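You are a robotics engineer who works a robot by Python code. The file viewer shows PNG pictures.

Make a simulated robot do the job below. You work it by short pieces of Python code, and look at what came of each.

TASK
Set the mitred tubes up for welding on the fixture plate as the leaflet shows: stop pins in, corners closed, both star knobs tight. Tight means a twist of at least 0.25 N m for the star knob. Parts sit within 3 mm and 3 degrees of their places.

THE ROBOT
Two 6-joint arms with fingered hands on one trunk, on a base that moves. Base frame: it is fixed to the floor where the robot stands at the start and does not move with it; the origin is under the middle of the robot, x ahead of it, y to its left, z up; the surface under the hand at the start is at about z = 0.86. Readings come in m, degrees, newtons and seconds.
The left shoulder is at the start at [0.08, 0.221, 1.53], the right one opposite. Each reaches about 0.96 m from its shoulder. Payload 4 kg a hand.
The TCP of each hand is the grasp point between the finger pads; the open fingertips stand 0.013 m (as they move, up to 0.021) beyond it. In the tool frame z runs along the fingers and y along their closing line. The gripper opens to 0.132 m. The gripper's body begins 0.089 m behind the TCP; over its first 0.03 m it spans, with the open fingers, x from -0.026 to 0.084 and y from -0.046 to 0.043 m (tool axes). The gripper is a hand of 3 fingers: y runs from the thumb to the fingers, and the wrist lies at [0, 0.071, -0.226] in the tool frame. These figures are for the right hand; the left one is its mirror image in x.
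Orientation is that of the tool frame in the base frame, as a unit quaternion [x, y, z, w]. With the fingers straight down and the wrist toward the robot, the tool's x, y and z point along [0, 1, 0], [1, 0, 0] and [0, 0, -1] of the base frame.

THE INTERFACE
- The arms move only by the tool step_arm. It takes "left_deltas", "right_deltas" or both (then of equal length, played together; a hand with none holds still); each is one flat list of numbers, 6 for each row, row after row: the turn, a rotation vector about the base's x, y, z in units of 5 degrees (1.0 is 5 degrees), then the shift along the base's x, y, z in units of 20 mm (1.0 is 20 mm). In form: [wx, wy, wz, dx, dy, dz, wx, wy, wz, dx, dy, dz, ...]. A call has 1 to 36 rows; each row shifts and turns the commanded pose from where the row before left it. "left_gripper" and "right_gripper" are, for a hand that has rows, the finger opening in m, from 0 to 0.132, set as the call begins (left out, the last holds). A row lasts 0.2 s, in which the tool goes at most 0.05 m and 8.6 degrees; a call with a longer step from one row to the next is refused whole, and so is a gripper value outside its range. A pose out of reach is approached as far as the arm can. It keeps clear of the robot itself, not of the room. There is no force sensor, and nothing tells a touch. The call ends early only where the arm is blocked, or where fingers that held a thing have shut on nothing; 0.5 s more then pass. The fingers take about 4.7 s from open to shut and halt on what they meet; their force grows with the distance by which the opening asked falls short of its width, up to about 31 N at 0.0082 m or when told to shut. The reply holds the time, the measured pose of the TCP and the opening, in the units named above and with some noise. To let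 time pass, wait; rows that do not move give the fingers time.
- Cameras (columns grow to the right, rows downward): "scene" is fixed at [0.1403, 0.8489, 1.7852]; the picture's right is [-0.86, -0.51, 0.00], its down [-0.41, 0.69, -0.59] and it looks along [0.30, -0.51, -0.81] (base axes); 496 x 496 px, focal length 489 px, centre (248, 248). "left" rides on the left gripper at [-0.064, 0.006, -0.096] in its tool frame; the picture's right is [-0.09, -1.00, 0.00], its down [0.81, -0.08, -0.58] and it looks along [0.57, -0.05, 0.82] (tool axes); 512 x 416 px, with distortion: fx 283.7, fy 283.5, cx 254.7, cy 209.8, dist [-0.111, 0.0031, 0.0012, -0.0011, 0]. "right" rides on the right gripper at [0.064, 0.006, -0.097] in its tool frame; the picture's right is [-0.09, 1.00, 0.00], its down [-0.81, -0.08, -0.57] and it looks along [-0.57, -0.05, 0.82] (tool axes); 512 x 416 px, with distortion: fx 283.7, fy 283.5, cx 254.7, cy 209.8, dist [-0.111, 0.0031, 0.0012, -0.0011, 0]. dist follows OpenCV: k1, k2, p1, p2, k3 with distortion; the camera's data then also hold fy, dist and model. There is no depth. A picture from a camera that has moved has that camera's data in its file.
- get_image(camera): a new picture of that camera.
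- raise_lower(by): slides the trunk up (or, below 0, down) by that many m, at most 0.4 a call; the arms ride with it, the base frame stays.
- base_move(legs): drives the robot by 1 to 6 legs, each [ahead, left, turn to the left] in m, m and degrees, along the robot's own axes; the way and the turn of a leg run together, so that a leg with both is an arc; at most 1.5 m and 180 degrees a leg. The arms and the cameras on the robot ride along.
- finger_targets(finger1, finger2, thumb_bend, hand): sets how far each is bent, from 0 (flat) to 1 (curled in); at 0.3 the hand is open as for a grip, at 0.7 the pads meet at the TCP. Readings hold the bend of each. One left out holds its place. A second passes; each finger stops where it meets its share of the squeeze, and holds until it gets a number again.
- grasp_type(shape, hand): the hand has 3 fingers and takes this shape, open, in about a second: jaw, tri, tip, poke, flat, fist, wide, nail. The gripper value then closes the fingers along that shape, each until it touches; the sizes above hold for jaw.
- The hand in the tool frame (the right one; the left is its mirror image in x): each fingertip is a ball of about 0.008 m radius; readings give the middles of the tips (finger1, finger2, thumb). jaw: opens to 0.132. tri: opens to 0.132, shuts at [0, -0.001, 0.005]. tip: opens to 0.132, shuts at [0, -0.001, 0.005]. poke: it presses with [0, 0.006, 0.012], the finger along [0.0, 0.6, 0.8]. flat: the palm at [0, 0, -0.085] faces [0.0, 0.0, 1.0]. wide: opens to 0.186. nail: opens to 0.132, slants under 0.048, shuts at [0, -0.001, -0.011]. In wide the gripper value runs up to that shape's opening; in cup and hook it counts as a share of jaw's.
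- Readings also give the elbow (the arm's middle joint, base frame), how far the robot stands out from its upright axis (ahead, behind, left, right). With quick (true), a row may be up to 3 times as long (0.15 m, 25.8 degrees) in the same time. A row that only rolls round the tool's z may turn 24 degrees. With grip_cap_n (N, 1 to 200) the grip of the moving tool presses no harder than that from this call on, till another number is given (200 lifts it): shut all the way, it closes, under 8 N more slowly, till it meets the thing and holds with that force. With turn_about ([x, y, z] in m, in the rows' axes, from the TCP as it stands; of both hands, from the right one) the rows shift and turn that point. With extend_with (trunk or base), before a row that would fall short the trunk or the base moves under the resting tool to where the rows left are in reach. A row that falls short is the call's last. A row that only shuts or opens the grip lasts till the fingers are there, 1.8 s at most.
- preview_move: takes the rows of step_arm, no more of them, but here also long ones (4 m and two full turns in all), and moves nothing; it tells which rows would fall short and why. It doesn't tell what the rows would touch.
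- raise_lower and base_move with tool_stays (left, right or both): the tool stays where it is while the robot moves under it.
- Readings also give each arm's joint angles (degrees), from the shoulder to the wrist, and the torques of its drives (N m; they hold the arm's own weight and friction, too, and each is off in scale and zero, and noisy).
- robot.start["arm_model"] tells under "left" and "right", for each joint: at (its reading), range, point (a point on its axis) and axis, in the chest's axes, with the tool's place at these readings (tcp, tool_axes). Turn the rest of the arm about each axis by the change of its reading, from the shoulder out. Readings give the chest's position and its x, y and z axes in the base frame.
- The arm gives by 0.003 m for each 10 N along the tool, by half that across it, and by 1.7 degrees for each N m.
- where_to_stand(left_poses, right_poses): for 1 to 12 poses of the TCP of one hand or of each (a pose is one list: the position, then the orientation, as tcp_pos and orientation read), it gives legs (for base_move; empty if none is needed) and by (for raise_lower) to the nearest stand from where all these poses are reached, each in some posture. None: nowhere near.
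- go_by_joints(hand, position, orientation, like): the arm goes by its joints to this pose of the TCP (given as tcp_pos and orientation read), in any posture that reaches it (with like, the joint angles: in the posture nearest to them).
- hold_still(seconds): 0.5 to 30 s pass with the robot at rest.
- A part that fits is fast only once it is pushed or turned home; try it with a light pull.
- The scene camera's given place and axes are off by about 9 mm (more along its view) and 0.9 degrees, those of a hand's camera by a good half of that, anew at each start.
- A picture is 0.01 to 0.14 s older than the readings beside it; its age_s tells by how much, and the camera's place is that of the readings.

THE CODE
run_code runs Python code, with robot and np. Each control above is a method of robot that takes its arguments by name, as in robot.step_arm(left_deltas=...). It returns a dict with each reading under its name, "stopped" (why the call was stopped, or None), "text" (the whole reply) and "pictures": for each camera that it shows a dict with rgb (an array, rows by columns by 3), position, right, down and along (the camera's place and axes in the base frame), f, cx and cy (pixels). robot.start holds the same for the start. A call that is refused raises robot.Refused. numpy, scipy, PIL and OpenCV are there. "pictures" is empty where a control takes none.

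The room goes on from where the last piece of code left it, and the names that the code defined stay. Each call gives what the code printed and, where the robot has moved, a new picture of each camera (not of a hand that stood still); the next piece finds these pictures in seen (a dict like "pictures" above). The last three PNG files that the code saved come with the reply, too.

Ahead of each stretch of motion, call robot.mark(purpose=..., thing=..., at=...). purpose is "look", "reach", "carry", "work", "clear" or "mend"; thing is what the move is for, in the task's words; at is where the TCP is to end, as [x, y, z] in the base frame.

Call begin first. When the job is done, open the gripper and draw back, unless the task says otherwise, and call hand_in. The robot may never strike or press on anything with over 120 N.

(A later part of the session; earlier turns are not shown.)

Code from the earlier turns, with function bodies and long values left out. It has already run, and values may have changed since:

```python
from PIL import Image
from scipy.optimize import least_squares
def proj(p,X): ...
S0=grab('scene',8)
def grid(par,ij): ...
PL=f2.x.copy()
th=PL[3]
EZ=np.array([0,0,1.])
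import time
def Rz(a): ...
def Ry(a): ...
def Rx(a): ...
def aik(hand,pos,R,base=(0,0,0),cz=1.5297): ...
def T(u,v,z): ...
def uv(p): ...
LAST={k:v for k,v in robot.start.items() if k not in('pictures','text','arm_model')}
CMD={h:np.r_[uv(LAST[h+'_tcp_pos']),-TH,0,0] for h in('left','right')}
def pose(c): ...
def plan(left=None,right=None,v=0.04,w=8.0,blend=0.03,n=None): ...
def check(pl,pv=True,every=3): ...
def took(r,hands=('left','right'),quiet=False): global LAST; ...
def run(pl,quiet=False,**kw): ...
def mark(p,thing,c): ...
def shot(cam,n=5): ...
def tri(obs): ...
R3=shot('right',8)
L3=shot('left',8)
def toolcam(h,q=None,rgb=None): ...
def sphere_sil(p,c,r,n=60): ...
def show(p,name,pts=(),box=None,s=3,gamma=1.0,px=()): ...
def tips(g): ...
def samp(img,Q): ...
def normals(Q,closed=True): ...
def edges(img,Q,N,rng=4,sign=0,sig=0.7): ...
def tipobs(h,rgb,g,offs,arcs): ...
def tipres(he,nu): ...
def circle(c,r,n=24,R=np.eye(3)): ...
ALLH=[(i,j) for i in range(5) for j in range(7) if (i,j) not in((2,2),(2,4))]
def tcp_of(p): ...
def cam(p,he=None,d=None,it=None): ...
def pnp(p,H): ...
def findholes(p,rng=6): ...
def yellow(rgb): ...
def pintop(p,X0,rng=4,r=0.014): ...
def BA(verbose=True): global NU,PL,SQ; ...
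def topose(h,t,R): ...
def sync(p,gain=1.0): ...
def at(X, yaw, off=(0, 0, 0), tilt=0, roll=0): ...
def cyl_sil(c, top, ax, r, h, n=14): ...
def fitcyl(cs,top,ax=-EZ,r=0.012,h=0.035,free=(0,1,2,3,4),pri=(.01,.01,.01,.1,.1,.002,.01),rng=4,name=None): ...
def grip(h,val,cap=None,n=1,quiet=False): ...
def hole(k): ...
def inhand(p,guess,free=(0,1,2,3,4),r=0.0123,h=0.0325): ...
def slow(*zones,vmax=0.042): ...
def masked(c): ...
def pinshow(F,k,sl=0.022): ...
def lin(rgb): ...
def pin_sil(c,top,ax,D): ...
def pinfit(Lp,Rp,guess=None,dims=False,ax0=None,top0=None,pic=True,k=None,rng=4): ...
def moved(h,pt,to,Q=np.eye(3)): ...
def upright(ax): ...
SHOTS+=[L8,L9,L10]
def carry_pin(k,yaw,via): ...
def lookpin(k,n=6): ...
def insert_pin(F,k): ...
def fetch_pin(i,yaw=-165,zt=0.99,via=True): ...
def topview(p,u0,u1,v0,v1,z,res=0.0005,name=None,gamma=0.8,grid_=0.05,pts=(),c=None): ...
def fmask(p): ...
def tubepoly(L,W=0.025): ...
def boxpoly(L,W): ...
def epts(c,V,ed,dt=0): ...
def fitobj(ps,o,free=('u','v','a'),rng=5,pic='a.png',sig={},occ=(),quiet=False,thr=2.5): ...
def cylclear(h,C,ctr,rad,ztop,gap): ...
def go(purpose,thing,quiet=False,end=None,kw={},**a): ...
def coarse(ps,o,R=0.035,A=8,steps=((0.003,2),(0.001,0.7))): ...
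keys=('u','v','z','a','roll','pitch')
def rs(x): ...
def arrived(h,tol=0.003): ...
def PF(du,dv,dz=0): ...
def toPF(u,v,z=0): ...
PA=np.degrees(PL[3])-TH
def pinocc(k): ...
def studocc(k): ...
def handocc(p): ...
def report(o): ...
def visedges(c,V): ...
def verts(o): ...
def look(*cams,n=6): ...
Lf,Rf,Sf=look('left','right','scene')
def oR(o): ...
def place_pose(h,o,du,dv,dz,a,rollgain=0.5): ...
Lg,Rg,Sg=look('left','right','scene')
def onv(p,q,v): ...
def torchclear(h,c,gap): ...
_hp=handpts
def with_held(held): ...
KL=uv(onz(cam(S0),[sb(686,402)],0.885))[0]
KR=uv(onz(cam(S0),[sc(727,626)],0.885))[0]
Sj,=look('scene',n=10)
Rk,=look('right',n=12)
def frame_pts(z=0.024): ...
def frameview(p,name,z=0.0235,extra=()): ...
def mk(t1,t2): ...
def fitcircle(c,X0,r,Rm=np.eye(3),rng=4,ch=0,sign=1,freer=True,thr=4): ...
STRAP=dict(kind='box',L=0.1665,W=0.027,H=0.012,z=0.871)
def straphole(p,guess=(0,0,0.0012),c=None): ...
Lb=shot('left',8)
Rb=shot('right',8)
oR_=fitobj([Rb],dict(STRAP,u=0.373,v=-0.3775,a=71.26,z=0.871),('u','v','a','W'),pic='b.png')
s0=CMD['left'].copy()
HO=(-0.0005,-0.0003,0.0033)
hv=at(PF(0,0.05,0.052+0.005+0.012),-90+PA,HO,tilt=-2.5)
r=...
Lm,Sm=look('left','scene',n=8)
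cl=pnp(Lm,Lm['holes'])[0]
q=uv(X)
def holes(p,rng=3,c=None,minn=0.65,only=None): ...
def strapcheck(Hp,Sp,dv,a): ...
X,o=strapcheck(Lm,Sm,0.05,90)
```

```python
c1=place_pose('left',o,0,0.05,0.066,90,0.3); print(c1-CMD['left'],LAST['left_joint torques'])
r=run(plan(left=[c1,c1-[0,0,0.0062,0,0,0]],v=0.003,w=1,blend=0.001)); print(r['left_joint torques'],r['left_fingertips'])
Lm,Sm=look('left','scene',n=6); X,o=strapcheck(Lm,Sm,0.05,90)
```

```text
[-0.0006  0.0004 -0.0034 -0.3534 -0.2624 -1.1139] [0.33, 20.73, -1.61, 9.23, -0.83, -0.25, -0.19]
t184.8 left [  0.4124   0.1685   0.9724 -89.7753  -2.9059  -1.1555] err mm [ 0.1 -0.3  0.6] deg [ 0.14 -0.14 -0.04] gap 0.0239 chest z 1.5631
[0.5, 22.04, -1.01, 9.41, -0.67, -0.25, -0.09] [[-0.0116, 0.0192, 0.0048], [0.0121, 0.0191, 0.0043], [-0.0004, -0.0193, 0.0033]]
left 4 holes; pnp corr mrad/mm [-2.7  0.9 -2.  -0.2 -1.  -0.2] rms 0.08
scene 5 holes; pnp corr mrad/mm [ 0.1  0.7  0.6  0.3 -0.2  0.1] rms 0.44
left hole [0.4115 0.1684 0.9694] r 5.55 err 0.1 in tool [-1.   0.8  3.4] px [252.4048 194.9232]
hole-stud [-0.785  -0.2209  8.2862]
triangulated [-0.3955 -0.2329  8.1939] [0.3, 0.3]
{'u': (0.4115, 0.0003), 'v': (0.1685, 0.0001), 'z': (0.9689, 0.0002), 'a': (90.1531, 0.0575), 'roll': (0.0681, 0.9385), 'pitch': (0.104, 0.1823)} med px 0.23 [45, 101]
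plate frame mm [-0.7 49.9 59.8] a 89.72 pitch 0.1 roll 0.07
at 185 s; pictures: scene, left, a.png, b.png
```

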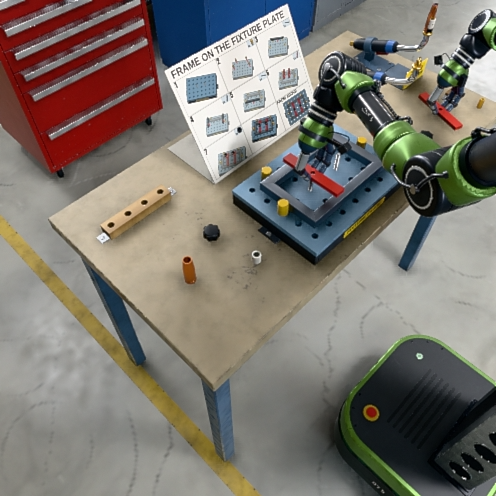

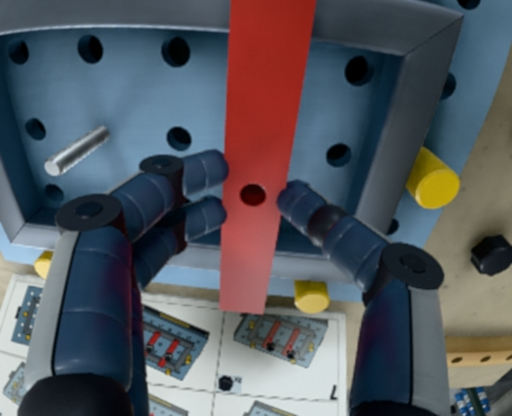

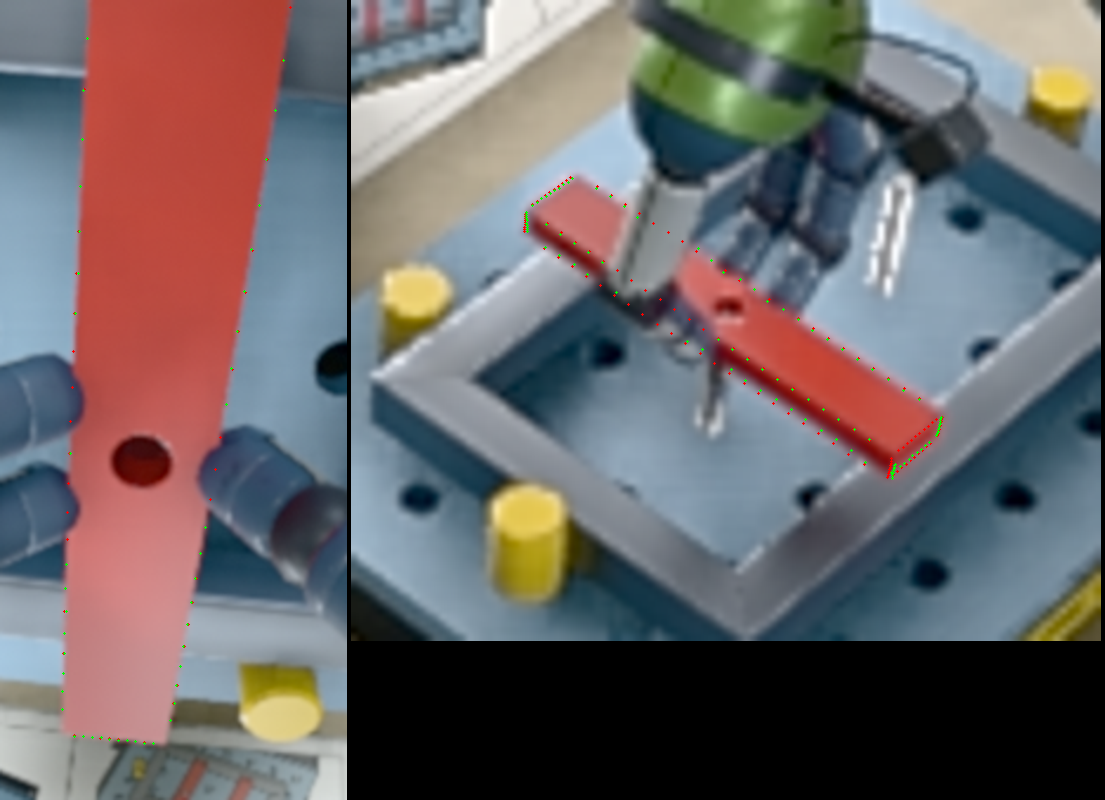

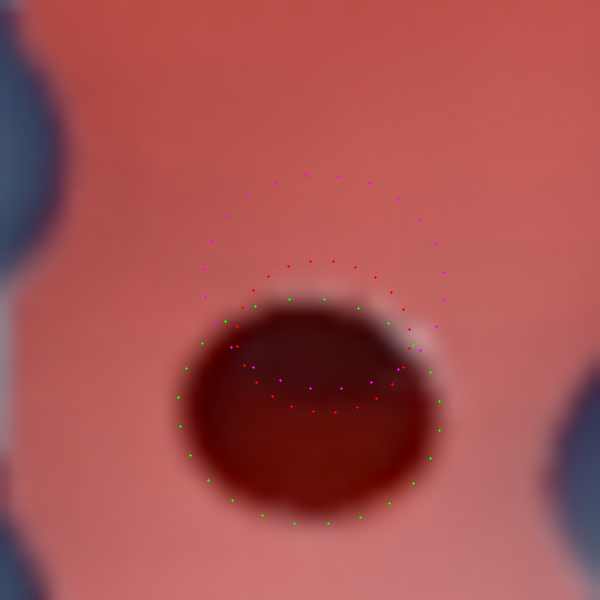

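```python
c1=CMD['left']+[0.0005,0.0001,0.0366-0.060,0.4,0,0]
r=run(plan(left=[c1],v=0.005)); print(r['left_joint torques'],r['left_fingertips'])
Lm,Sm=look('left','scene',n=6)
q=PF(0,0.05,0.037); o=fitobj([Lm,Sm],dict(STRAP,u=q[0],v=q[1],z=q[2],a=90+PA),keys,rng=4); report(o)
tiles=[]
for p,X in((L3,KL),(Lf,KL),(R3,KR),(SHOTS[14],KR),(Lg,KL),(S0,KL),(R3,KL),(Rk,KL)):
    c=cam(p); q=proj(c,T(X[0],X[1],0.878))[0].astype(int); w=int(0.042*c['f']/np.linalg.norm(c['position']-T(*X)))
    im=Image.fromarray((255*(np.asarray(p['rgb']).clip(0,255)/255)**0.55).astype(np.uint8)).crop((q[0]-w,q[1]-w,q[0]+w,q[1]+w)).resize((360,360),Image.BICUBIC); tiles.append(np.array(im))
Image.fromarray(np.vstack([np.hstack(tiles[:4]),np.hstack(tiles[4:])])).save('b.png')
```

```text
t186.4 left [  0.4131   0.1702   0.9495 -89.3175  -2.8018  -1.2945] err mm [0.4 1.2 1.1] deg [ 0.2  -0.04 -0.18] gap 0.0239 chest z 1.5631
[-0.51, 21.19, -1.22, 9.04, -0.67, -0.16, -0.18] [[-0.0116, 0.0192, 0.0048], [0.0126, 0.0192, 0.0043], [-0.0004, -0.0193, 0.0033]]
left 3 holes; pnp corr mrad/mm [-0.  -0.4  0.   0.3 -1.5 -0.1] rms 0.01
scene 6 holes; pnp corr mrad/mm [-0.1  0.5  1.   0.  -0.7 -0.5] rms 0.05
{'u': (0.4114, 0.0002), 'v': (0.1704, 0.0001), 'z': (0.9469, 0.0002), 'a': (90.7004, 0.058), 'roll': (0.4917, 0.9833), 'pitch': (-0.0811, 0.1528)} med px 0.15 [45, 102]
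plate frame mm [-0.9 51.8 37.8] a 90.26 pitch -0.08 roll 0.49
at 186 s; pictures: scene, left, a.png, b.png
```

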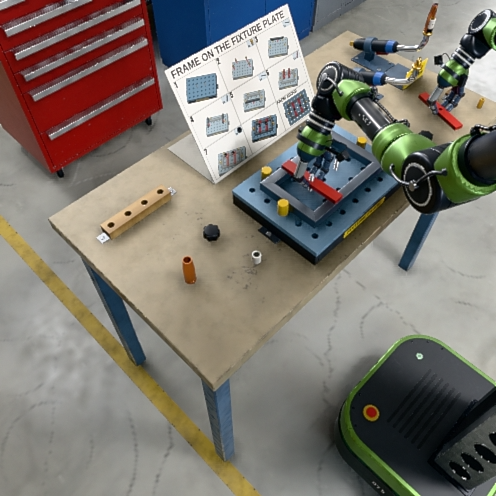

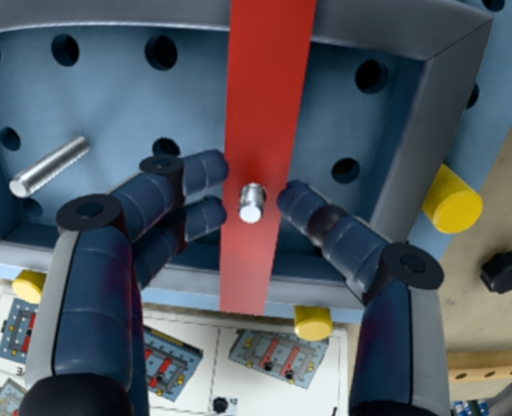

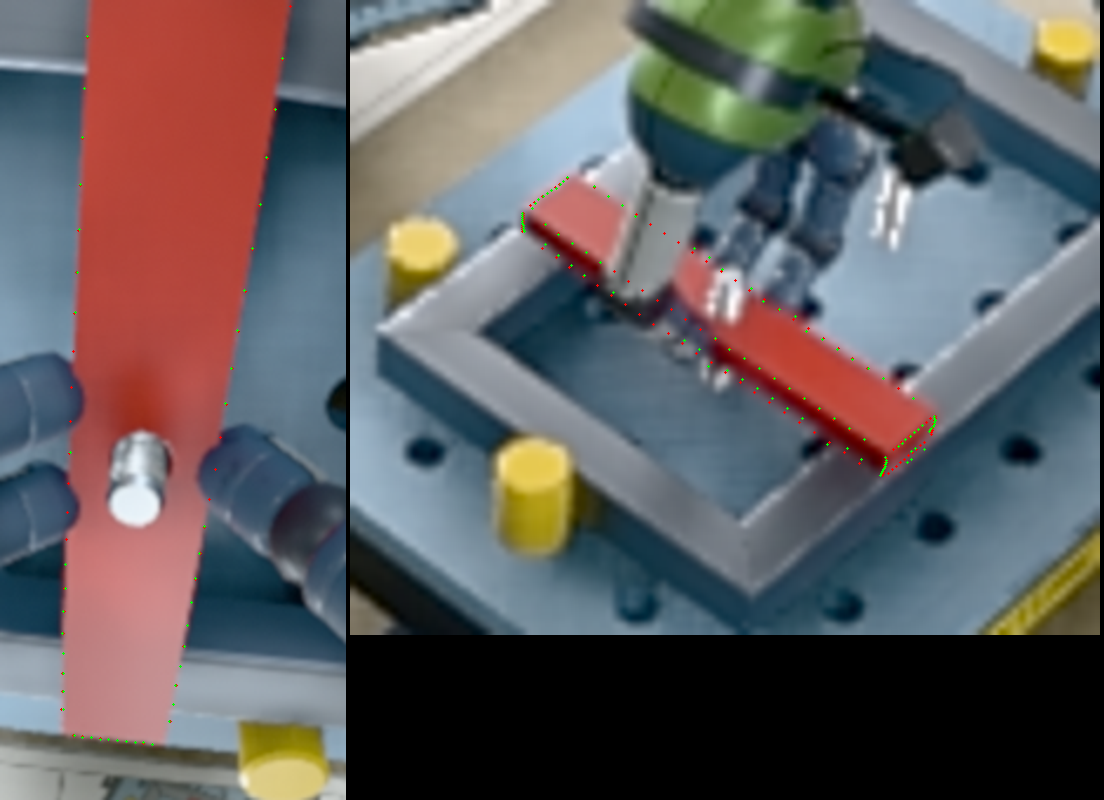

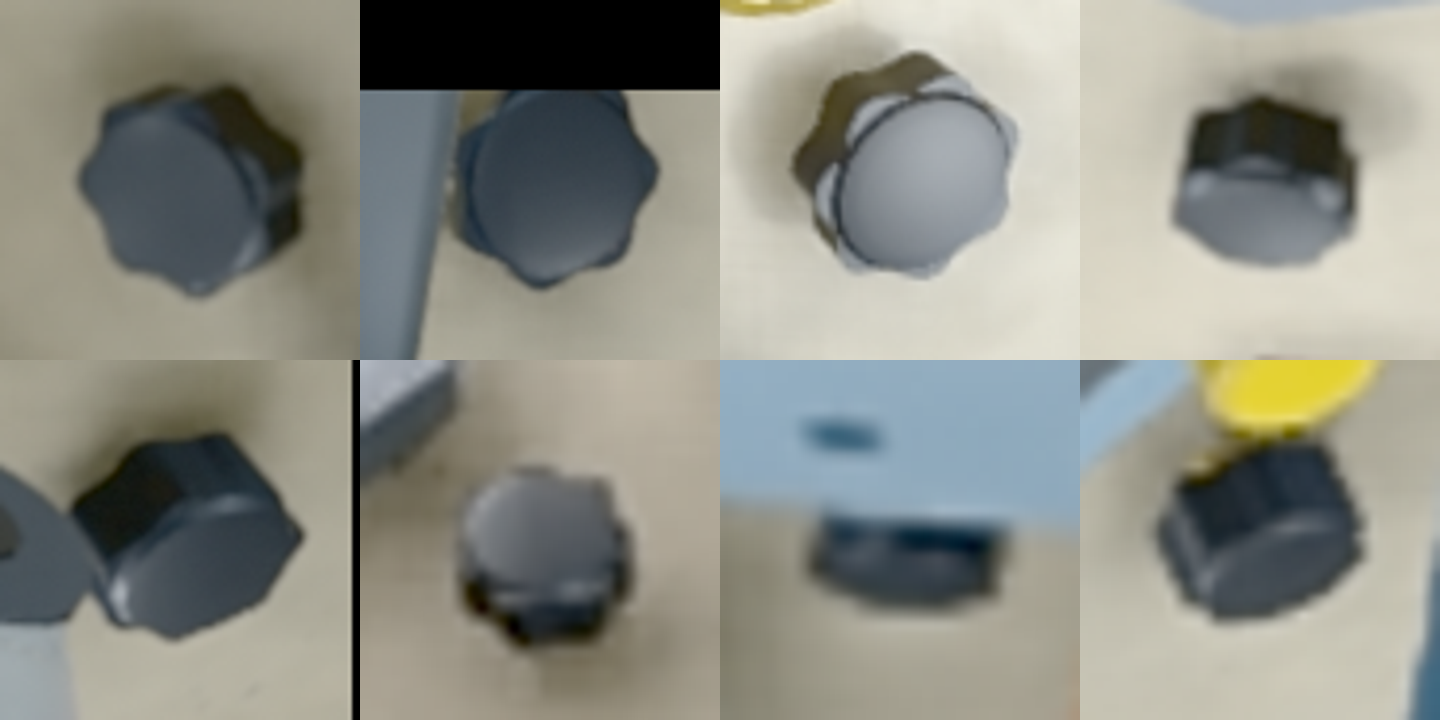

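```python
KN=dict(r=0.0205,amp=0.0017,h=0.019,z=0.89)
def knob_rings(k,n=140):
    t=np.linspace(0,2*np.pi,n,endpoint=False); r=k['r']+k['amp']*np.cos(7*t)+k.get('amp2',0)*np.cos(14*t)
    R=Rz(th)@Ry(np.radians(k.get('tu',0)))@Rx(np.radians(-k.get('tv',0)))@Rz(np.radians(k['ph']))
    ring=np.c_[r*np.cos(t),r*np.sin(t),0*t]; c=T(k['u'],k['v'],k['z'])
    return [c+(ring-[0,0,k['h']*f])@R.T for f in np.linspace(0,1,9)]
ANG=np.linspace(-np.pi,np.pi,90,endpoint=False)
def knob_sil(c,k,ctr):
    rr=np.zeros(len(ANG))
    for X in knob_rings(k):
        Q=proj(c,X)-ctr; a=np.arctan2(Q[:,1],Q[:,0]); rr=np.maximum(rr,np.interp(ANG,a,np.linalg.norm(Q,axis=1),period=2*np.pi))
    return ctr+rr[:,None]*np.c_[np.cos(ANG),np.sin(ANG)]
KS=dict(u=.005,v=.005,z=.005,ph=15,r=.002,amp=.001,amp2=.0005,h=.004,tu=3,tv=3)
def fitknob(ps,k,free=('u','v','ph'),rng=5,pic='a.png',scan=False,sig={},thr=3,usemask=True):
    cs=[(pnp(p,p['holes'])[0] if len(p.get('holes',()))>=4 else cam(p)) for p in ps]; ms=[fmask(p)*usemask for p in ps]
    pr=np.array([sig.get(f,KS[f]) for f in free]); best=None
    for k0 in ([dict(k,ph=k['ph']+d) for d in (0,13,26,39)] if scan else [k]):
        mod=lambda x:dict(k0,**{f:k0.get(f,0)+x[i]*pr[i] for i,f in enumerate(free)}); x=np.zeros(len(free))
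        for it in range(4):
            kk=mod(x); ob=[]
            for c,m in zip(cs,ms):
                ctr=proj(c,T(kk['u'],kk['v'],kk['z']-kk['h']/2))[0]; Q=knob_sil(c,kk,ctr); N=normals(Q)
                E,st=edges(np.asarray(c['rgb']).mean(2),Q,N,[rng,rng*.7,2.5,1.8][it],1); g=(st>thr)&(samp(m[...,None].astype(float),Q)[:,0]<0.1); ob.append((ctr,E,N,g))
            def res(x): return np.r_[np.concatenate([((knob_sil(c,mod(x),ctr)-E)*N).sum(1)[g]/0.4 for c,(ctr,E,N,g) in zip(cs,ob)]),x]
            s=least_squares(res,x,loss='soft_l1' if it<2 else 'cauchy',max_nfev=10); x=s.x
        e=np.median(np.abs(s.fun))*.4
        if best is None or e<best[0]: best=(e,mod(x),ob,np.sqrt(np.diag(np.linalg.inv(s.jac.T@s.jac)))*pr)
    e,k2,ob,sd=best; print({f:(round(float(k2[f]),4),round(float(d),4)) for f,d in zip(free,sd)},'med',round(e,2),[int(o_[3].sum()) for o_ in ob])
    if pic:
        tiles=[]
        for c,(ctr,E,N,g) in zip(cs,ob):
            Q=knob_sil(c,k2,ctr); w=int(np.abs(Q-ctr).max()*1.45); q=ctr.astype(int); S_=min(640,1500//len(cs))
            show(c,'/tmp/t.bmp',(),(q[0]-w,q[1]-w,q[0]+w,q[1]+w),S_/2/w+1e-6,0.6,[Q,E[g]]); tiles.append(np.array(Image.open('/tmp/t.bmp')))
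        Image.fromarray(np.hstack(tiles)).save(pic)
    return k2
t0=time.time()
kL=fitknob([L3,Lg,Lm,Sm],dict(KN,u=KL[0]-.002,v=KL[1]+.002,ph=0),('u','v','z','ph','r','amp','amp2','h'),scan=True)
kR=fitknob([R3,SHOTS[14],Sj],dict(kL,u=KR[0]-.002,v=KR[1]+.005,ph=0),('u','v','z','ph','r','amp','amp2','h'),scan=True,pic='b.png'); print(time.time()-t0)
```

```text
{'u': (0.5037, 0.0001), 'v': (0.4135, 0.0001), 'z': (0.8848, 0.0001), 'ph': (15.809, 0.4686), 'r': (0.0191, 0.0001), 'amp': (0.0013, 0.0001), 'amp2': (-0.0, 0.0001), 'h': (0.0171, 0.0002)} med 0.21 [72, 71, 52, 90]
{'u': (0.3343, 0.0001), 'v': (-0.2342, 0.0001), 'z': (0.8841, 0.0001), 'ph': (24.3508, 0.4334), 'r': (0.0194, 0.0001), 'amp': (0.0013, 0.0001), 'amp2': (0.0, 0.0001), 'h': (0.0165, 0.0002)} med 0.2 [89, 90, 90]
10.303891897201538
at 186 s; pictures: a.png, b.png
```

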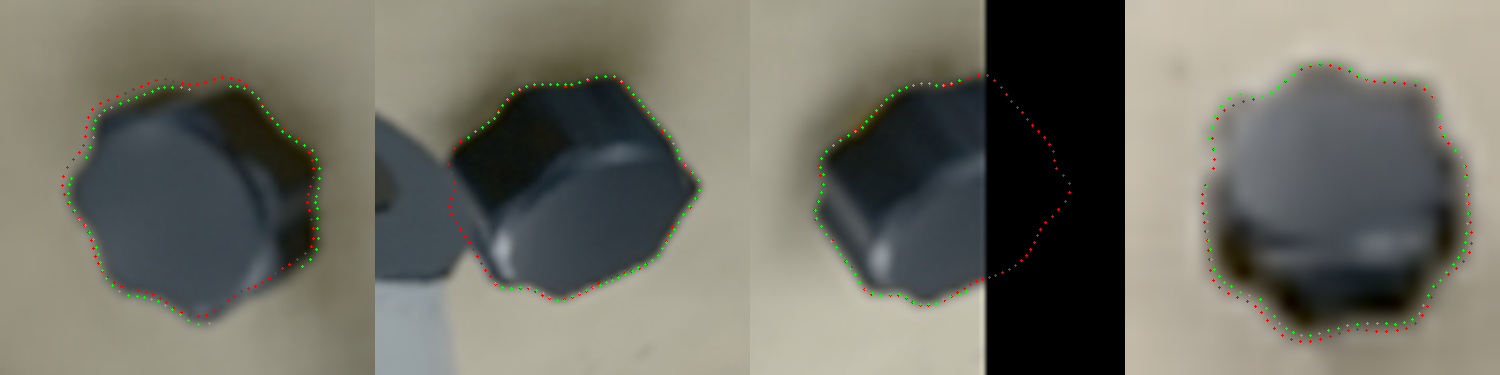

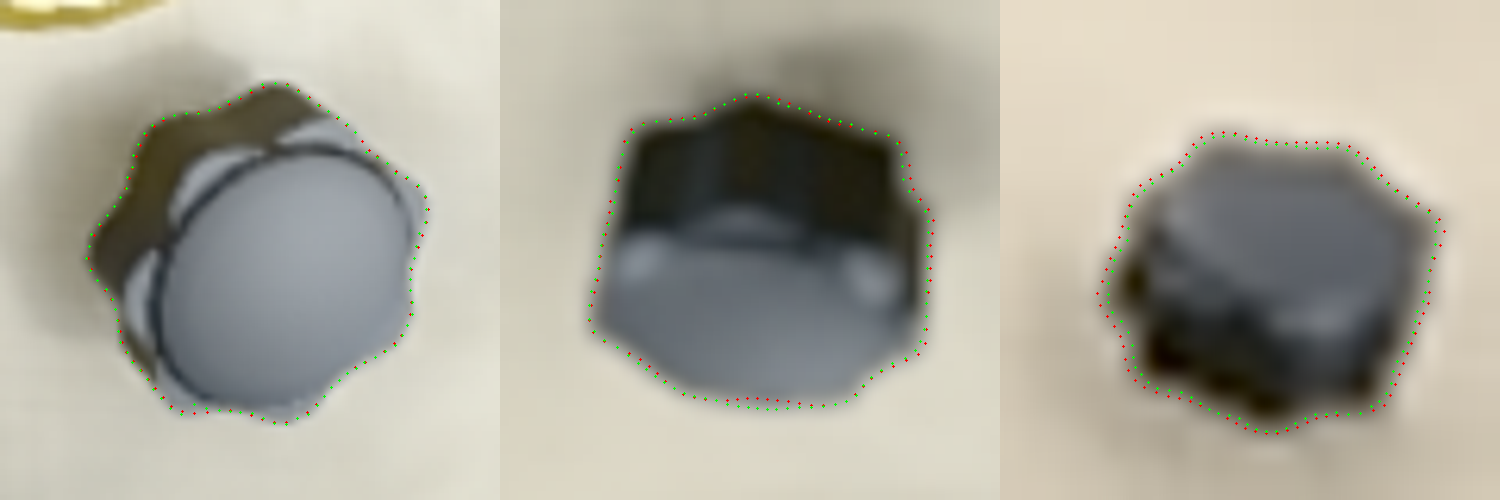

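```python
sL=CMD['left'].copy(); sR=CMD['right'].copy(); KO=(0,0.001,0.0045)
gK=at([kL['u'],kL['v'],0.8765],kL['ph']-3*360/7,KO,tilt=-3); hvK=gK+[0,0,0.045,0,0,0]
HO=(0.0003,-0.0003,0.0036)
hv=at(PF(0,-0.05,0.052+0.005+0.012),-90+PA,HO,tilt=-2.5)
args=dict(left=[np.r_[sL[:2],0.99],np.r_[gK[:2]-[0.01,0.03],0.985,gK[3:]],hvK],
          right=[np.r_[sR[:2],0.92],np.r_[0.285,-0.33,0.945,-107,-6,0],np.r_[0.29,-0.19,0.985,-103,-6,0],np.r_[hv[:2],0.998,hv[3:]],hv],
          v=slow((sR,0.005,0.007),(hv,0.0,0.008),(sL,0.01,0.014),(hvK,0,0.015),vmax=0.03),blend=[0.025,0.05,0.06,0.012])
pl=plan(**args); t,R=cam(Rb)['T']; V=(verts(oR_)-t)@R; held=np.array([a+(b-a)*s_ for a,b in((V[4],V[5]),(V[7],V[6]),(V[0],V[1]),(V[3],V[2])) for s_ in np.linspace(0,1,12)])
handpts=with_held(held); tc=min(torchclear('right',c,0.025) for c in pl['right']); pc=cylclear('right',pl['right'],hole((2,6)),0.0125,0.943,0.025); handpts=_hp
def hh(pl,g=0.05):
    o=[]
    for a,b in zip(pl['left'],pl['right']):
        (X,r1),(Y,r2)=handpts('left',a,g),handpts('right',b,g); o.append((np.linalg.norm(X[:,None]-Y[None],axis=2)-r1[:,None]-r2[None]).min())
    return min(o)
print(tc,pc,hh(pl),[cylclear('left',pl['left'],hole(k),0.0125,0.943,0.06) for k in((2,0),(0,1))],np.round(aik('left',*pose(gK),LAST['robot x, y, heading'],1.562)))
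check(pl)
```

```text
0.0541174072052096 0.034 0.1897580610275505 [np.float64(0.028), np.float64(0.059)] [   5.   29.    0.   43.  -31.  -45. -127.]
left 25 rows; margins [12, 12, 11, 10, 8, 7, 9, 12, 15, 18, 21, 24, 26, 26, 26, 26, 26, 26, 25, 25, 23, 22, 20, 18, 17, 17] end q [   5.   25.    0.   57.  -26.  -54. -133.]
right 25 rows; margins [8, 9, 10, 12, 15, 18, 15, 12, 10, 10, 10, 10, 11, 12, 14, 15, 17, 18, 20, 21, 23, 24, 26, 27, 28, 27] end q [-14.  17.   0.  78.  37. -86. 104.]
every row is in reach
left fingertips at the last pose, as now bent (base frame): [[0.567, 0.285, 0.923], [0.578, 0.263, 0.924], [0.606, 0.292, 0.923]]
right fingertips at the last pose, as now bent (base frame): [[0.424, -0.052, 0.978], [0.401, -0.046, 0.978], [0.421, -0.012, 0.978]]
at 186 s; pictures: scene
```

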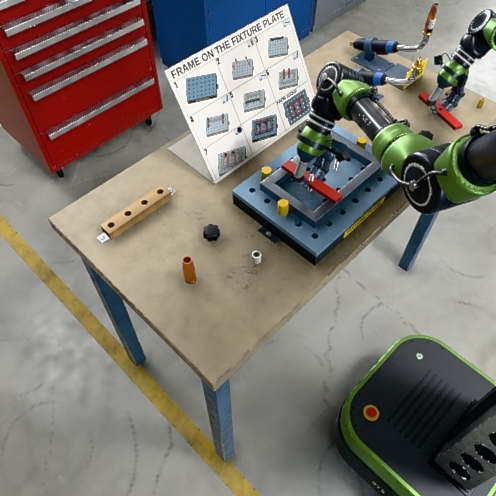

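```python
mark('clear','clamp strap',sL+[0,0,0.04,0,0,0]); grip('left',0.04,quiet=True)
r=go('carry','clamp strap',end=hv-[0,0,0.032,0,0,0],kw=dict(left_gripper=0.06),**args)
Rm,Sm=look('right','scene',n=8); Lk=shot('left',8)
X,o=strapcheck(Rm,Sm,-0.05,90)
q=PF(0,0.05,0.037); o2=fitobj([Rm,Sm],dict(STRAP,u=q[0],v=q[1],z=q[2],a=90+PA),('u','v','a','z'),rng=4,pic=None); report(o2)
```

```text
left 25 rows; margins [12, 12, 11, 10, 8, 7, 9, 12, 15, 18, 21, 24, 26, 26, 26, 26, 26, 26, 25, 25, 23, 22, 20, 18, 17, 17] end q [   5.   25.    0.   57.  -26.  -54. -133.]
right 25 rows; margins [8, 9, 10, 12, 15, 18, 15, 12, 10, 10, 10, 10, 11, 12, 14, 15, 17, 18, 20, 21, 23, 24, 26, 27, 28, 27] end q [-14.  17.   0.  78.  37. -86. 104.]
t193.8 left [   0.5051    0.414     0.9262 -137.9969   -3.3015   -0.1625] err mm [ 0.4 -0.3  0.3] deg [ 0.48 -0.3  -0.16] gap 0.0598 chest z 1.5618
t193.8 right [  0.4122   0.0679   0.9827 -89.8008  -2.3296  -0.1848] err mm [-0.6 -0.5  1. ] deg [-0.24  0.17 -0.18] gap 0.0228 chest z 1.5618
scene 5 holes; pnp corr mrad/mm [ 0.   0.3 -0.   0.1  0.3  0.5] rms 0.06
right hole [0.4131 0.0693 0.9787] r 5.8 err 0.11 in tool [ 0.4 -0.9  3.6] px [251.1199 208.5973]
hole-stud [ 0.0591  0.7144 17.55  ]
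triangulated [-0.5804  0.5479 16.9353] [0.3, 0.3]
{'u': (0.4117, 0.0002), 'v': (0.0696, 0.0001), 'z': (0.9786, 0.0002), 'a': (90.4436, 0.0581), 'roll': (-1.4384, 0.822), 'pitch': (0.7911, 0.1577)} med px 0.18 [46, 99]
plate frame mm [ -1.4 -48.9  69.4] a 90.01 pitch 0.79 roll -1.44
{'u': (0.4133, 0.0001), 'v': (0.1693, 0.0002), 'a': (90.7068, 0.0906), 'z': (0.9467, 0.0003)} med px 0.17 [64, 26]
plate frame mm [ 1.  50.8 37.6] a 90.27 pitch 0 roll 0
at 194 s; pictures: scene, right, left, a.png, b.png
```

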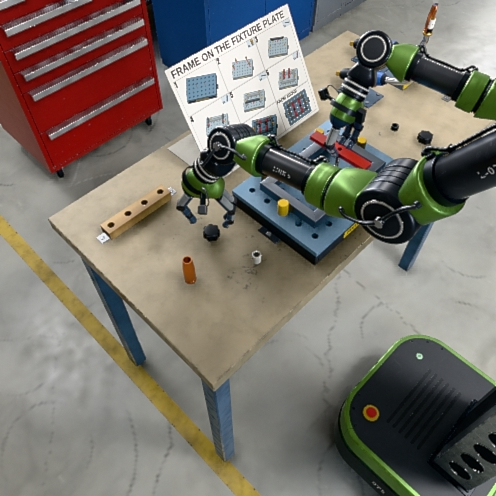

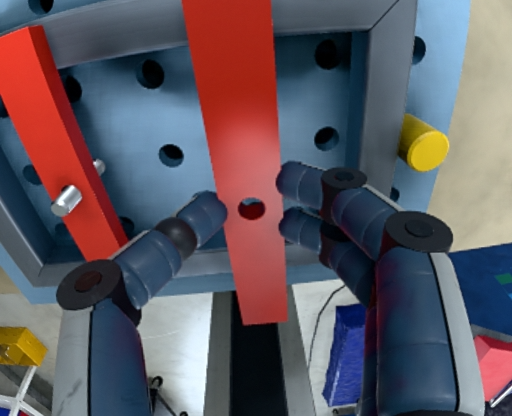

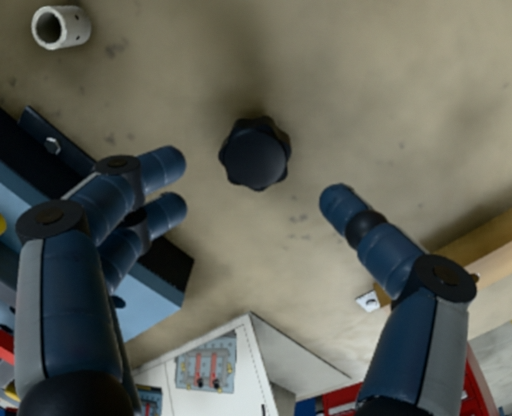

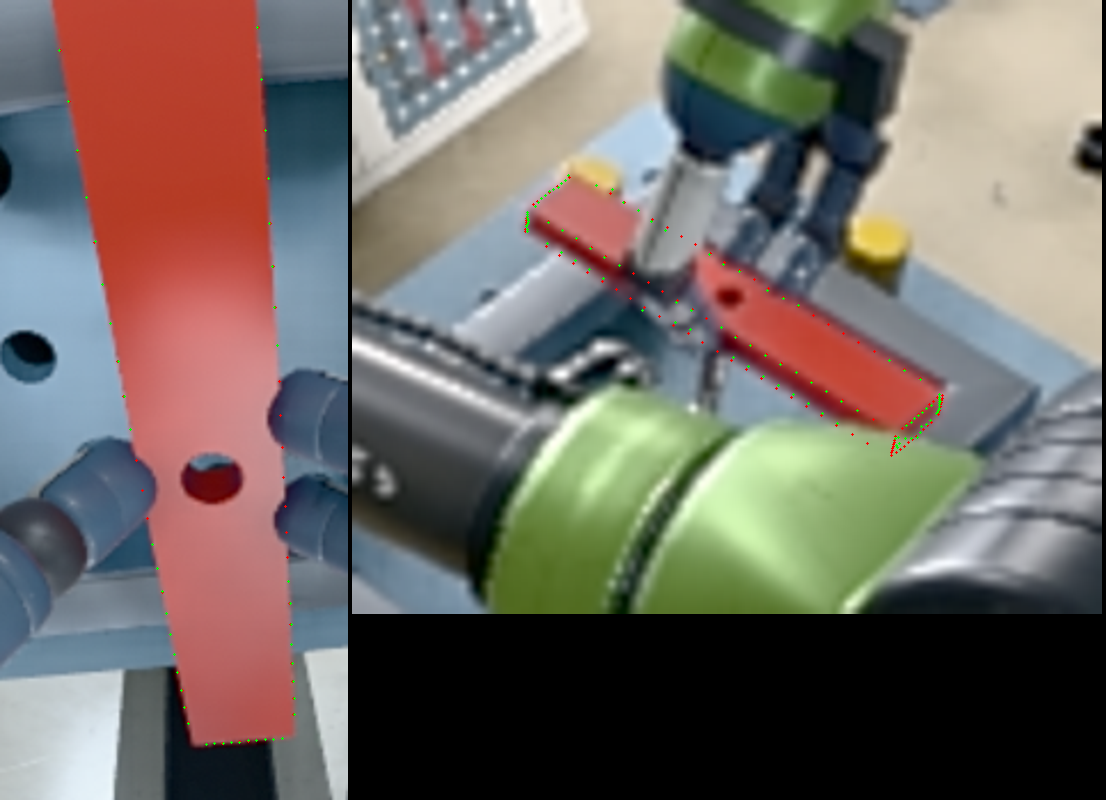

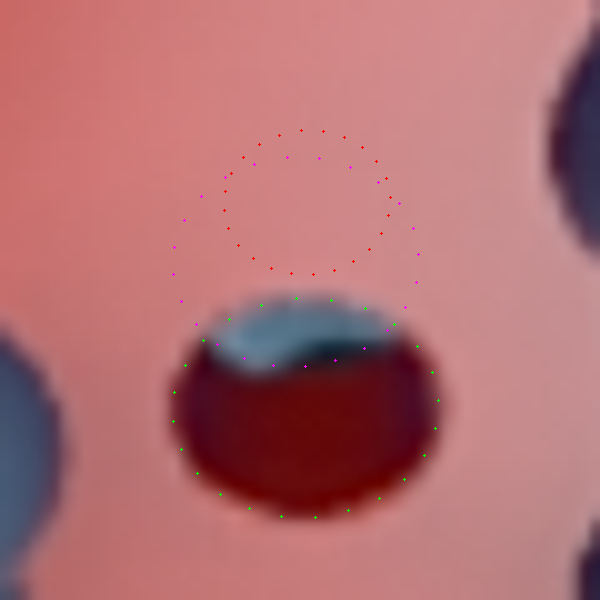

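```python
def holes_at(p,ks):
    c=cam(p); H={}
    for k in ks:
        X,r_,e=fitcircle(c,grid(PL,[k])[0],0.0076,rng=3.5,ch=2); print(k,np.round((X-grid(PL,[k])[0])*1000,1),round(r_*1000,2),round(e,2))
        if e<0.35: H[k]=proj(c,X)[0]
    p['holes']=H; c,q,e=pnp(p,H); print('pnp',np.round(q*1000,1),e)
holes_at(Rm,[(1,3),(2,3),(1,5),(2,5)])
X,o=strapcheck(Rm,Sm,-0.05,90)
```

```text
(1, 3) [0.2 0.6 0. ] 8.03 0.09
(2, 3) [-0.   0.6  0. ] 8.02 0.1
(1, 5) [0.2 0.3 0. ] 8.0 0.12
(2, 5) [0.  0.2 0. ] 8.06 0.1
pnp [-1.2 -1.8 -0.9 -0.6 -0.2 -0.5] 0.03872539852814406
right hole [0.413  0.0693 0.9787] r 5.8 err 0.11 in tool [ 0.2 -0.9  3.6] px [251.1283 208.6056]
hole-stud [-0.0907  0.6968 17.55  ]
triangulated [-0.64    0.5656 17.0005] [0.2, 0.2]
{'u': (0.4119, 0.0002), 'v': (0.0693, 0.0001), 'z': (0.9782, 0.0002), 'a': (90.3977, 0.0523), 'roll': (-1.4229, 0.8142), 'pitch': (0.7658, 0.1541)} med px 0.16 [46, 98]
plate frame mm [ -1.1 -49.3  69. ] a 89.96 pitch 0.77 roll -1.42
at 194 s; pictures: a.png, b.png
```

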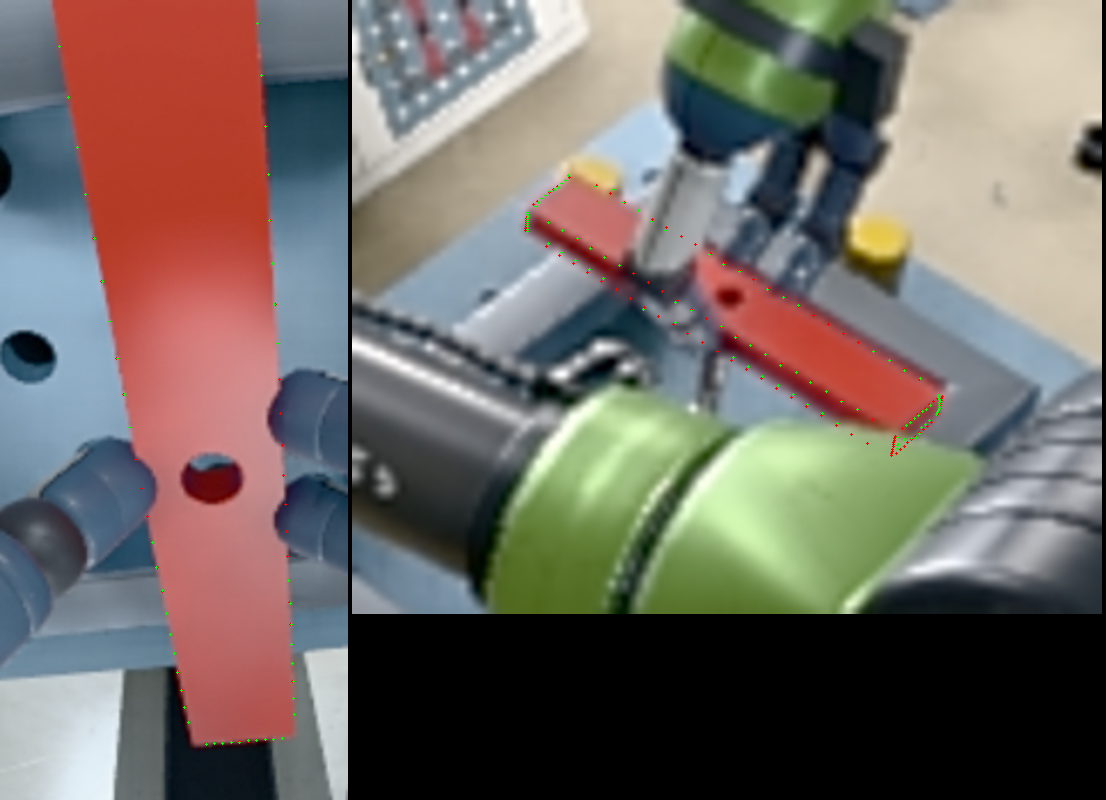

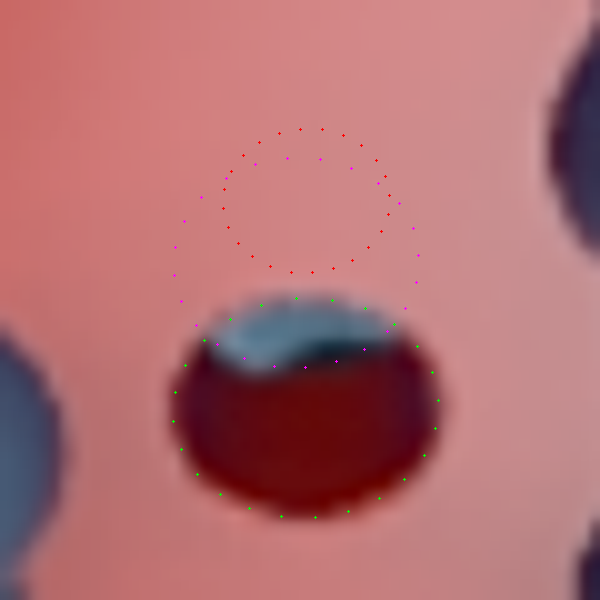

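```python
o['u']+=0.0005
c1=place_pose('right',o,0,-0.05,0.066,90.3,0.4); print(c1-CMD['right'],LAST['right_joint torques'])
r=run(plan(right=[c1,c1-[0,0,0.0062,0,0,0]],v=0.003,w=1,blend=0.001)); print(r['right_joint torques'],r['right_fingertips'])
Rm,Sm=look('right','scene',n=5); holes_at(Rm,[(1,3),(2,3),(1,5),(2,5)]); X,o=strapcheck(Rm,Sm,-0.05,90)
e=toPF(o['u'],o['v'],o['z']); px=proj(pnp(Rm,Rm['holes'])[0],X)[0]
if e[2]<0.0612 and np.linalg.norm(px-[251.1,208.6])<1.5:
    eh=toPF(*uv(X))
    r=run(plan(right=[CMD['right']+[-0.5*eh[0],-0.5*(eh[1]+0.05),0.0364-e[2],0,0,0]],v=0.005)); print(r['right_joint torques'],r['right_fingertips'])
    Rm,Sm=look('right','scene',n=6); holes_at(Rm,[(1,3),(1,5),(2,5)])
    q=PF(0,-0.05,0.037); o=fitobj([Rm,Sm],dict(STRAP,u=q[0],v=q[1],z=q[2],a=90+PA),keys,rng=4); report(o)
kL2=fitknob([Lk],dict(kL,r=0.0192,h=0.0168,z=0.8847),('u','v','ph','r','amp'),pic='c.png')
```

```text
[ 0.0006 -0.0008 -0.0031  0.3055  0.5689  0.7666] [0.96, 14.72, -2.63, 6.57, 1.19, 0.61, -0.22]
t195.2 right [  0.4129   0.069    0.9726 -89.1382  -2.0876   0.9282] err mm [-0.4  1.3  0.1] deg [ 0.12 -0.16  0.16] gap 0.0228 chest z 1.5617
[0.39, 14.8, -3.29, 7.28, 1.23, 0.67, -0.29] [[0.0119, 0.0169, 0.0052], [-0.012, 0.0165, 0.0042], [0.0005, -0.0209, 0.0039]]
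right 3 holes; pnp corr mrad/mm [-0.   0.6 -1.8 -0.5 -0.3  0.2] rms 0.01
scene 5 holes; pnp corr mrad/mm [ 0.1  0.2 -0.1  0.   0.3  0.6] rms 0.06
(1, 3) [0.4 0.2 0. ] 8.03 0.1
(2, 3) [0.5 0.1 0. ] 7.95 0.1
(1, 5) [0.7 0.4 0. ] 8.02 0.11
(2, 5) [0.8 0.2 0. ] 7.97 0.1
pnp [-0.4 -0.2 -1.9 -0.6 -0.3  0.3] 0.02600576411747291
right hole [0.4129 0.0691 0.9681] r 5.87 err 0.12 in tool [-0.5 -0.9  3.6] px [251.1847 208.4471]
hole-stud [-0.1256  0.484   6.9637]
triangulated [0.4054 0.422  7.8336] [0.1, 0.1]
{'u': (0.4133, 0.0004), 'v': (0.0691, 0.0001), 'z': (0.9688, 0.0002), 'a': (91.0315, 0.0485), 'roll': (-1.3413, 0.9282), 'pitch': (0.0083, 0.1801)} med px 0.2 [46, 87]
plate frame mm [  0.2 -49.5  59.7] a 90.59 pitch 0.01 roll -1.34
t196.8 right [  0.4116   0.0673   0.9497 -89.1382  -2.0876   0.9282] err mm [-1.8 -0.2  0.5] deg [ 0.12 -0.16  0.16] gap 0.0227 chest z 1.5618
[-0.08, 13.97, -3.1, 6.45, 1.11, 0.5, -0.33] [[0.0119, 0.0169, 0.0052], [-0.012, 0.0165, 0.0042], [0.0005, -0.0209, 0.0039]]
scene 5 holes; pnp corr mrad/mm [ 0.   0.3  0.  -0.   0.2  0.4] rms 0.05
(1, 3) [-0.7 -0.7  0. ] 8.05 0.1
(1, 5) [-0.6 -0.4  0. ] 8.06 0.11
(2, 5) [-0.5 -0.4  0. ] 8.03 0.08
pnp [ 1.7 -0.1 -0.1  0.7  0.3  0.5] 0.06295574158052558
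{'u': (0.4128, 0.0003), 'v': (0.0686, 0.0001), 'z': (0.9463, 0.0002), 'a': (90.9088, 0.0492), 'roll': (-2.0251, 1.2095), 'pitch': (0.1784, 0.1658)} med px 0.19 [46, 83]
plate frame mm [ -0.3 -50.   37.1] a 90.47 pitch 0.18 roll -2.03
{'u': (0.5045, 0.0), 'v': (0.4138, 0.0), 'ph': (15.8991, 0.2955), 'r': (0.0193, 0.0), 'amp': (0.0013, 0.0)} med 0.1 [90]
at 197 s; pictures: scene, right, b.png, a.png, c.png
```

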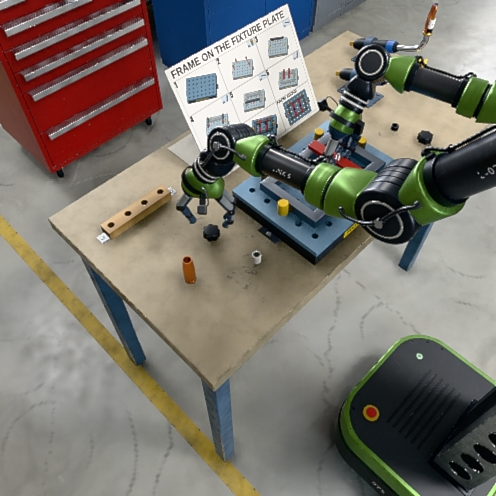

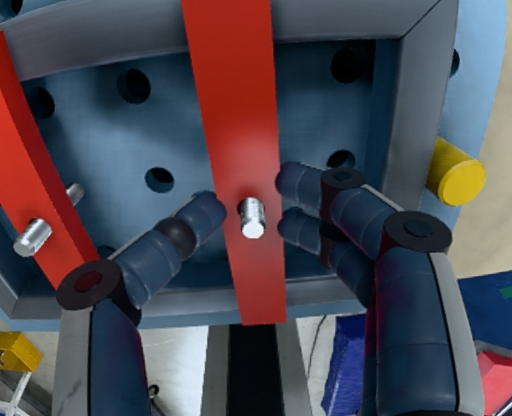

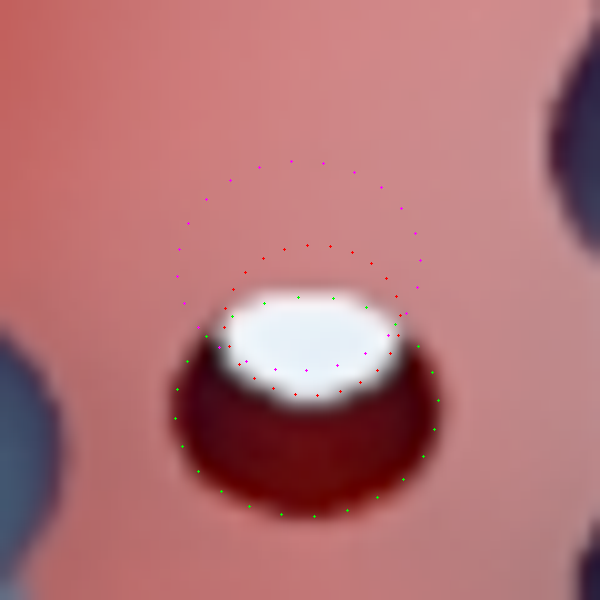

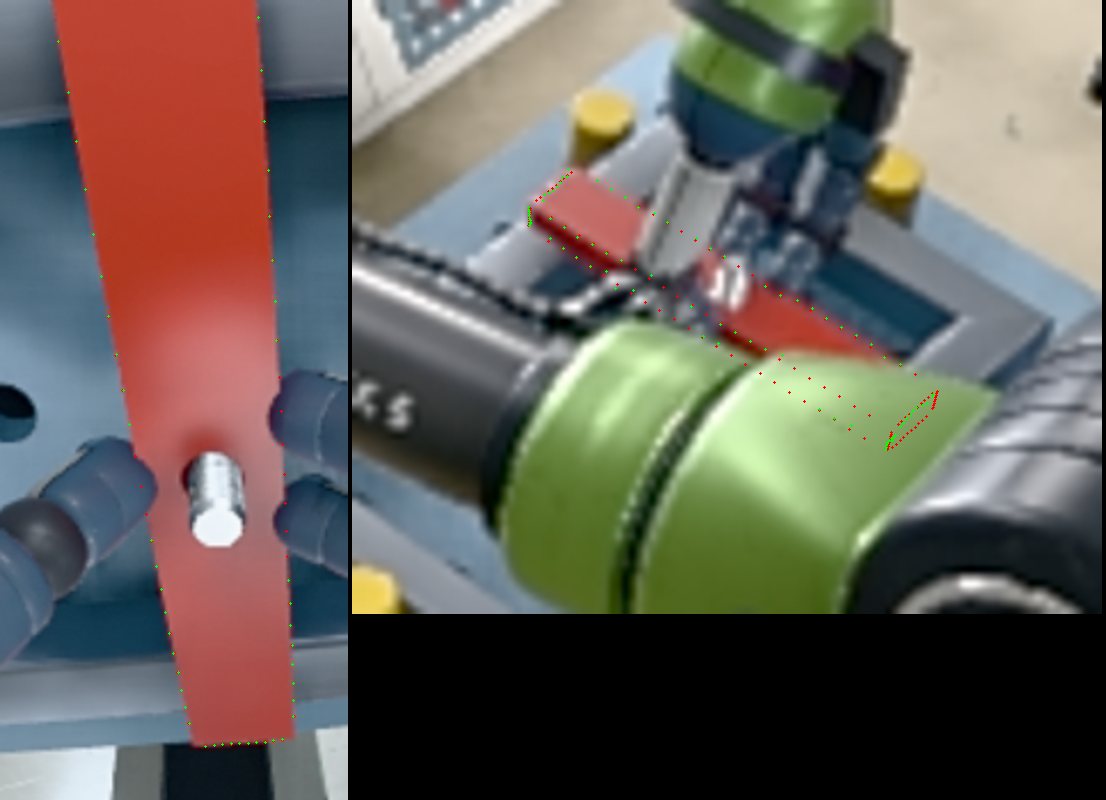

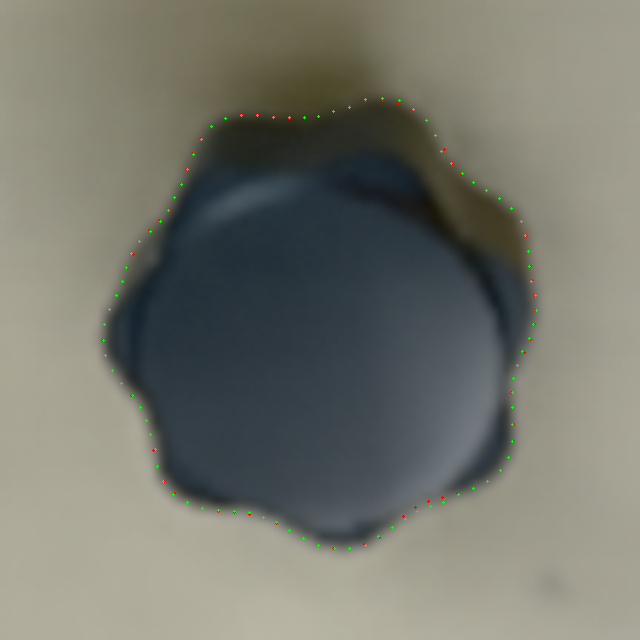

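```python
sync(Lk,0.7)
sR=CMD['right'].copy()
gK=at([kL2['u'],kL2['v'],0.877],kL2['ph']-3*360/7,KO,tilt=-3)
park=np.array([0.365,-0.09,0.99,-178,0,-18])
mark('clear','clamp strap',sR+[0,0,0.04,0,0,0]); grip('right',0.04,quiet=True)
args=dict(left=[gK+[0,0,0.03,0,0,0],gK],right=[np.r_[sR[:2],0.992],park],v=slow((sR,0.01,0.014),vmax=0.03),blend=0.018)
pl=plan(**args); print(min(torchclear('right',c,0.06) for c in pl['right']),cylclear('right',pl['right'][3:],hole((2,4)),0.005,0.962,0.045))
r=go('reach','star knob',kw=dict(right_gripper=0.06),**args)
La=shot('left',6); k=fitknob([La],kL2,('u','v','ph'))
t,R=cam(La)['T']; kt=R.T@(T(k['u'],k['v'],0.877)-t); print(kt)
if arrived('left') and np.abs(kt[:2]).max()<0.003:
    r=grip('left',0.0,25); Lb=shot('left',8); kb=fitknob([Lb],kL2,('u','v','z','ph','tu','tv'))
Rn,=look('right',n=8); frameview(Rn,'b.png')
```

```text
sync left [0.4 0.1 1.1] [ 0.45 -0.29 -0.17]
0.08304766138538353 0.016
left 15 rows; margins [17, 17, 16, 16, 15, 15, 14, 14, 13, 13, 12, 12, 11, 10, 10, 10] end q [   5.   29.    0.   42.  -31.  -45. -126.]
right 15 rows; margins [25, 25, 26, 28, 30, 31, 32, 33, 34, 29, 24, 18, 12, 6, 1, 0] end q [  8.  -3.   0. 102.  23. -62. 173.]
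t201.5 left [   0.5059    0.4144    0.8821 -138.5149   -3.0255    0.0875] err mm [ 0.4 -0.2  0.7] deg [-0.13 -0.03  0.09] gap 0.0598 chest z 1.5627
t201.5 right [   0.3642   -0.0915    0.9904 -177.7908    0.2343  -17.9308] err mm [-0.8 -1.5  0.4] deg [0.21 0.23 0.07] gap 0.0594 chest z 1.5627
{'u': (0.5051, 0.0001), 'v': (0.4134, 0.0001), 'ph': (15.0961, 0.3589)} med 0.4 [89]
[0.0006 0.0005 0.0054]
t203.3 left [   0.5059    0.4145    0.8818 -138.5149   -3.0255    0.0875] err mm [ 0.4 -0.1  0.4] deg [-0.13 -0.03  0.09] gap 0.0337 chest z 1.5627
[[-0.0126, 0.0229, 0.0044], [0.0116, 0.0239, 0.0046], [-0.0007, -0.0253, 0.0027]] [0.61, 0.61, 0.59] [-0.14, 20.88, -0.66, 8.44, -0.22, 0.08, -0.19]
{'u': (0.5048, 0.0002), 'v': (0.4141, 0.0002), 'z': (0.8862, 0.0003), 'ph': (16.9202, 0.6433), 'tu': (-0.62, 1.3515), 'tv': (-1.416, 1.1322)} med 0.11 [50]
right 8 holes; pnp corr mrad/mm [ 0.7  0.1 -0.1  0.4 -0.3  0.3] rms 0.15
at 203 s; pictures: scene, right, left, a.png, b.png
```

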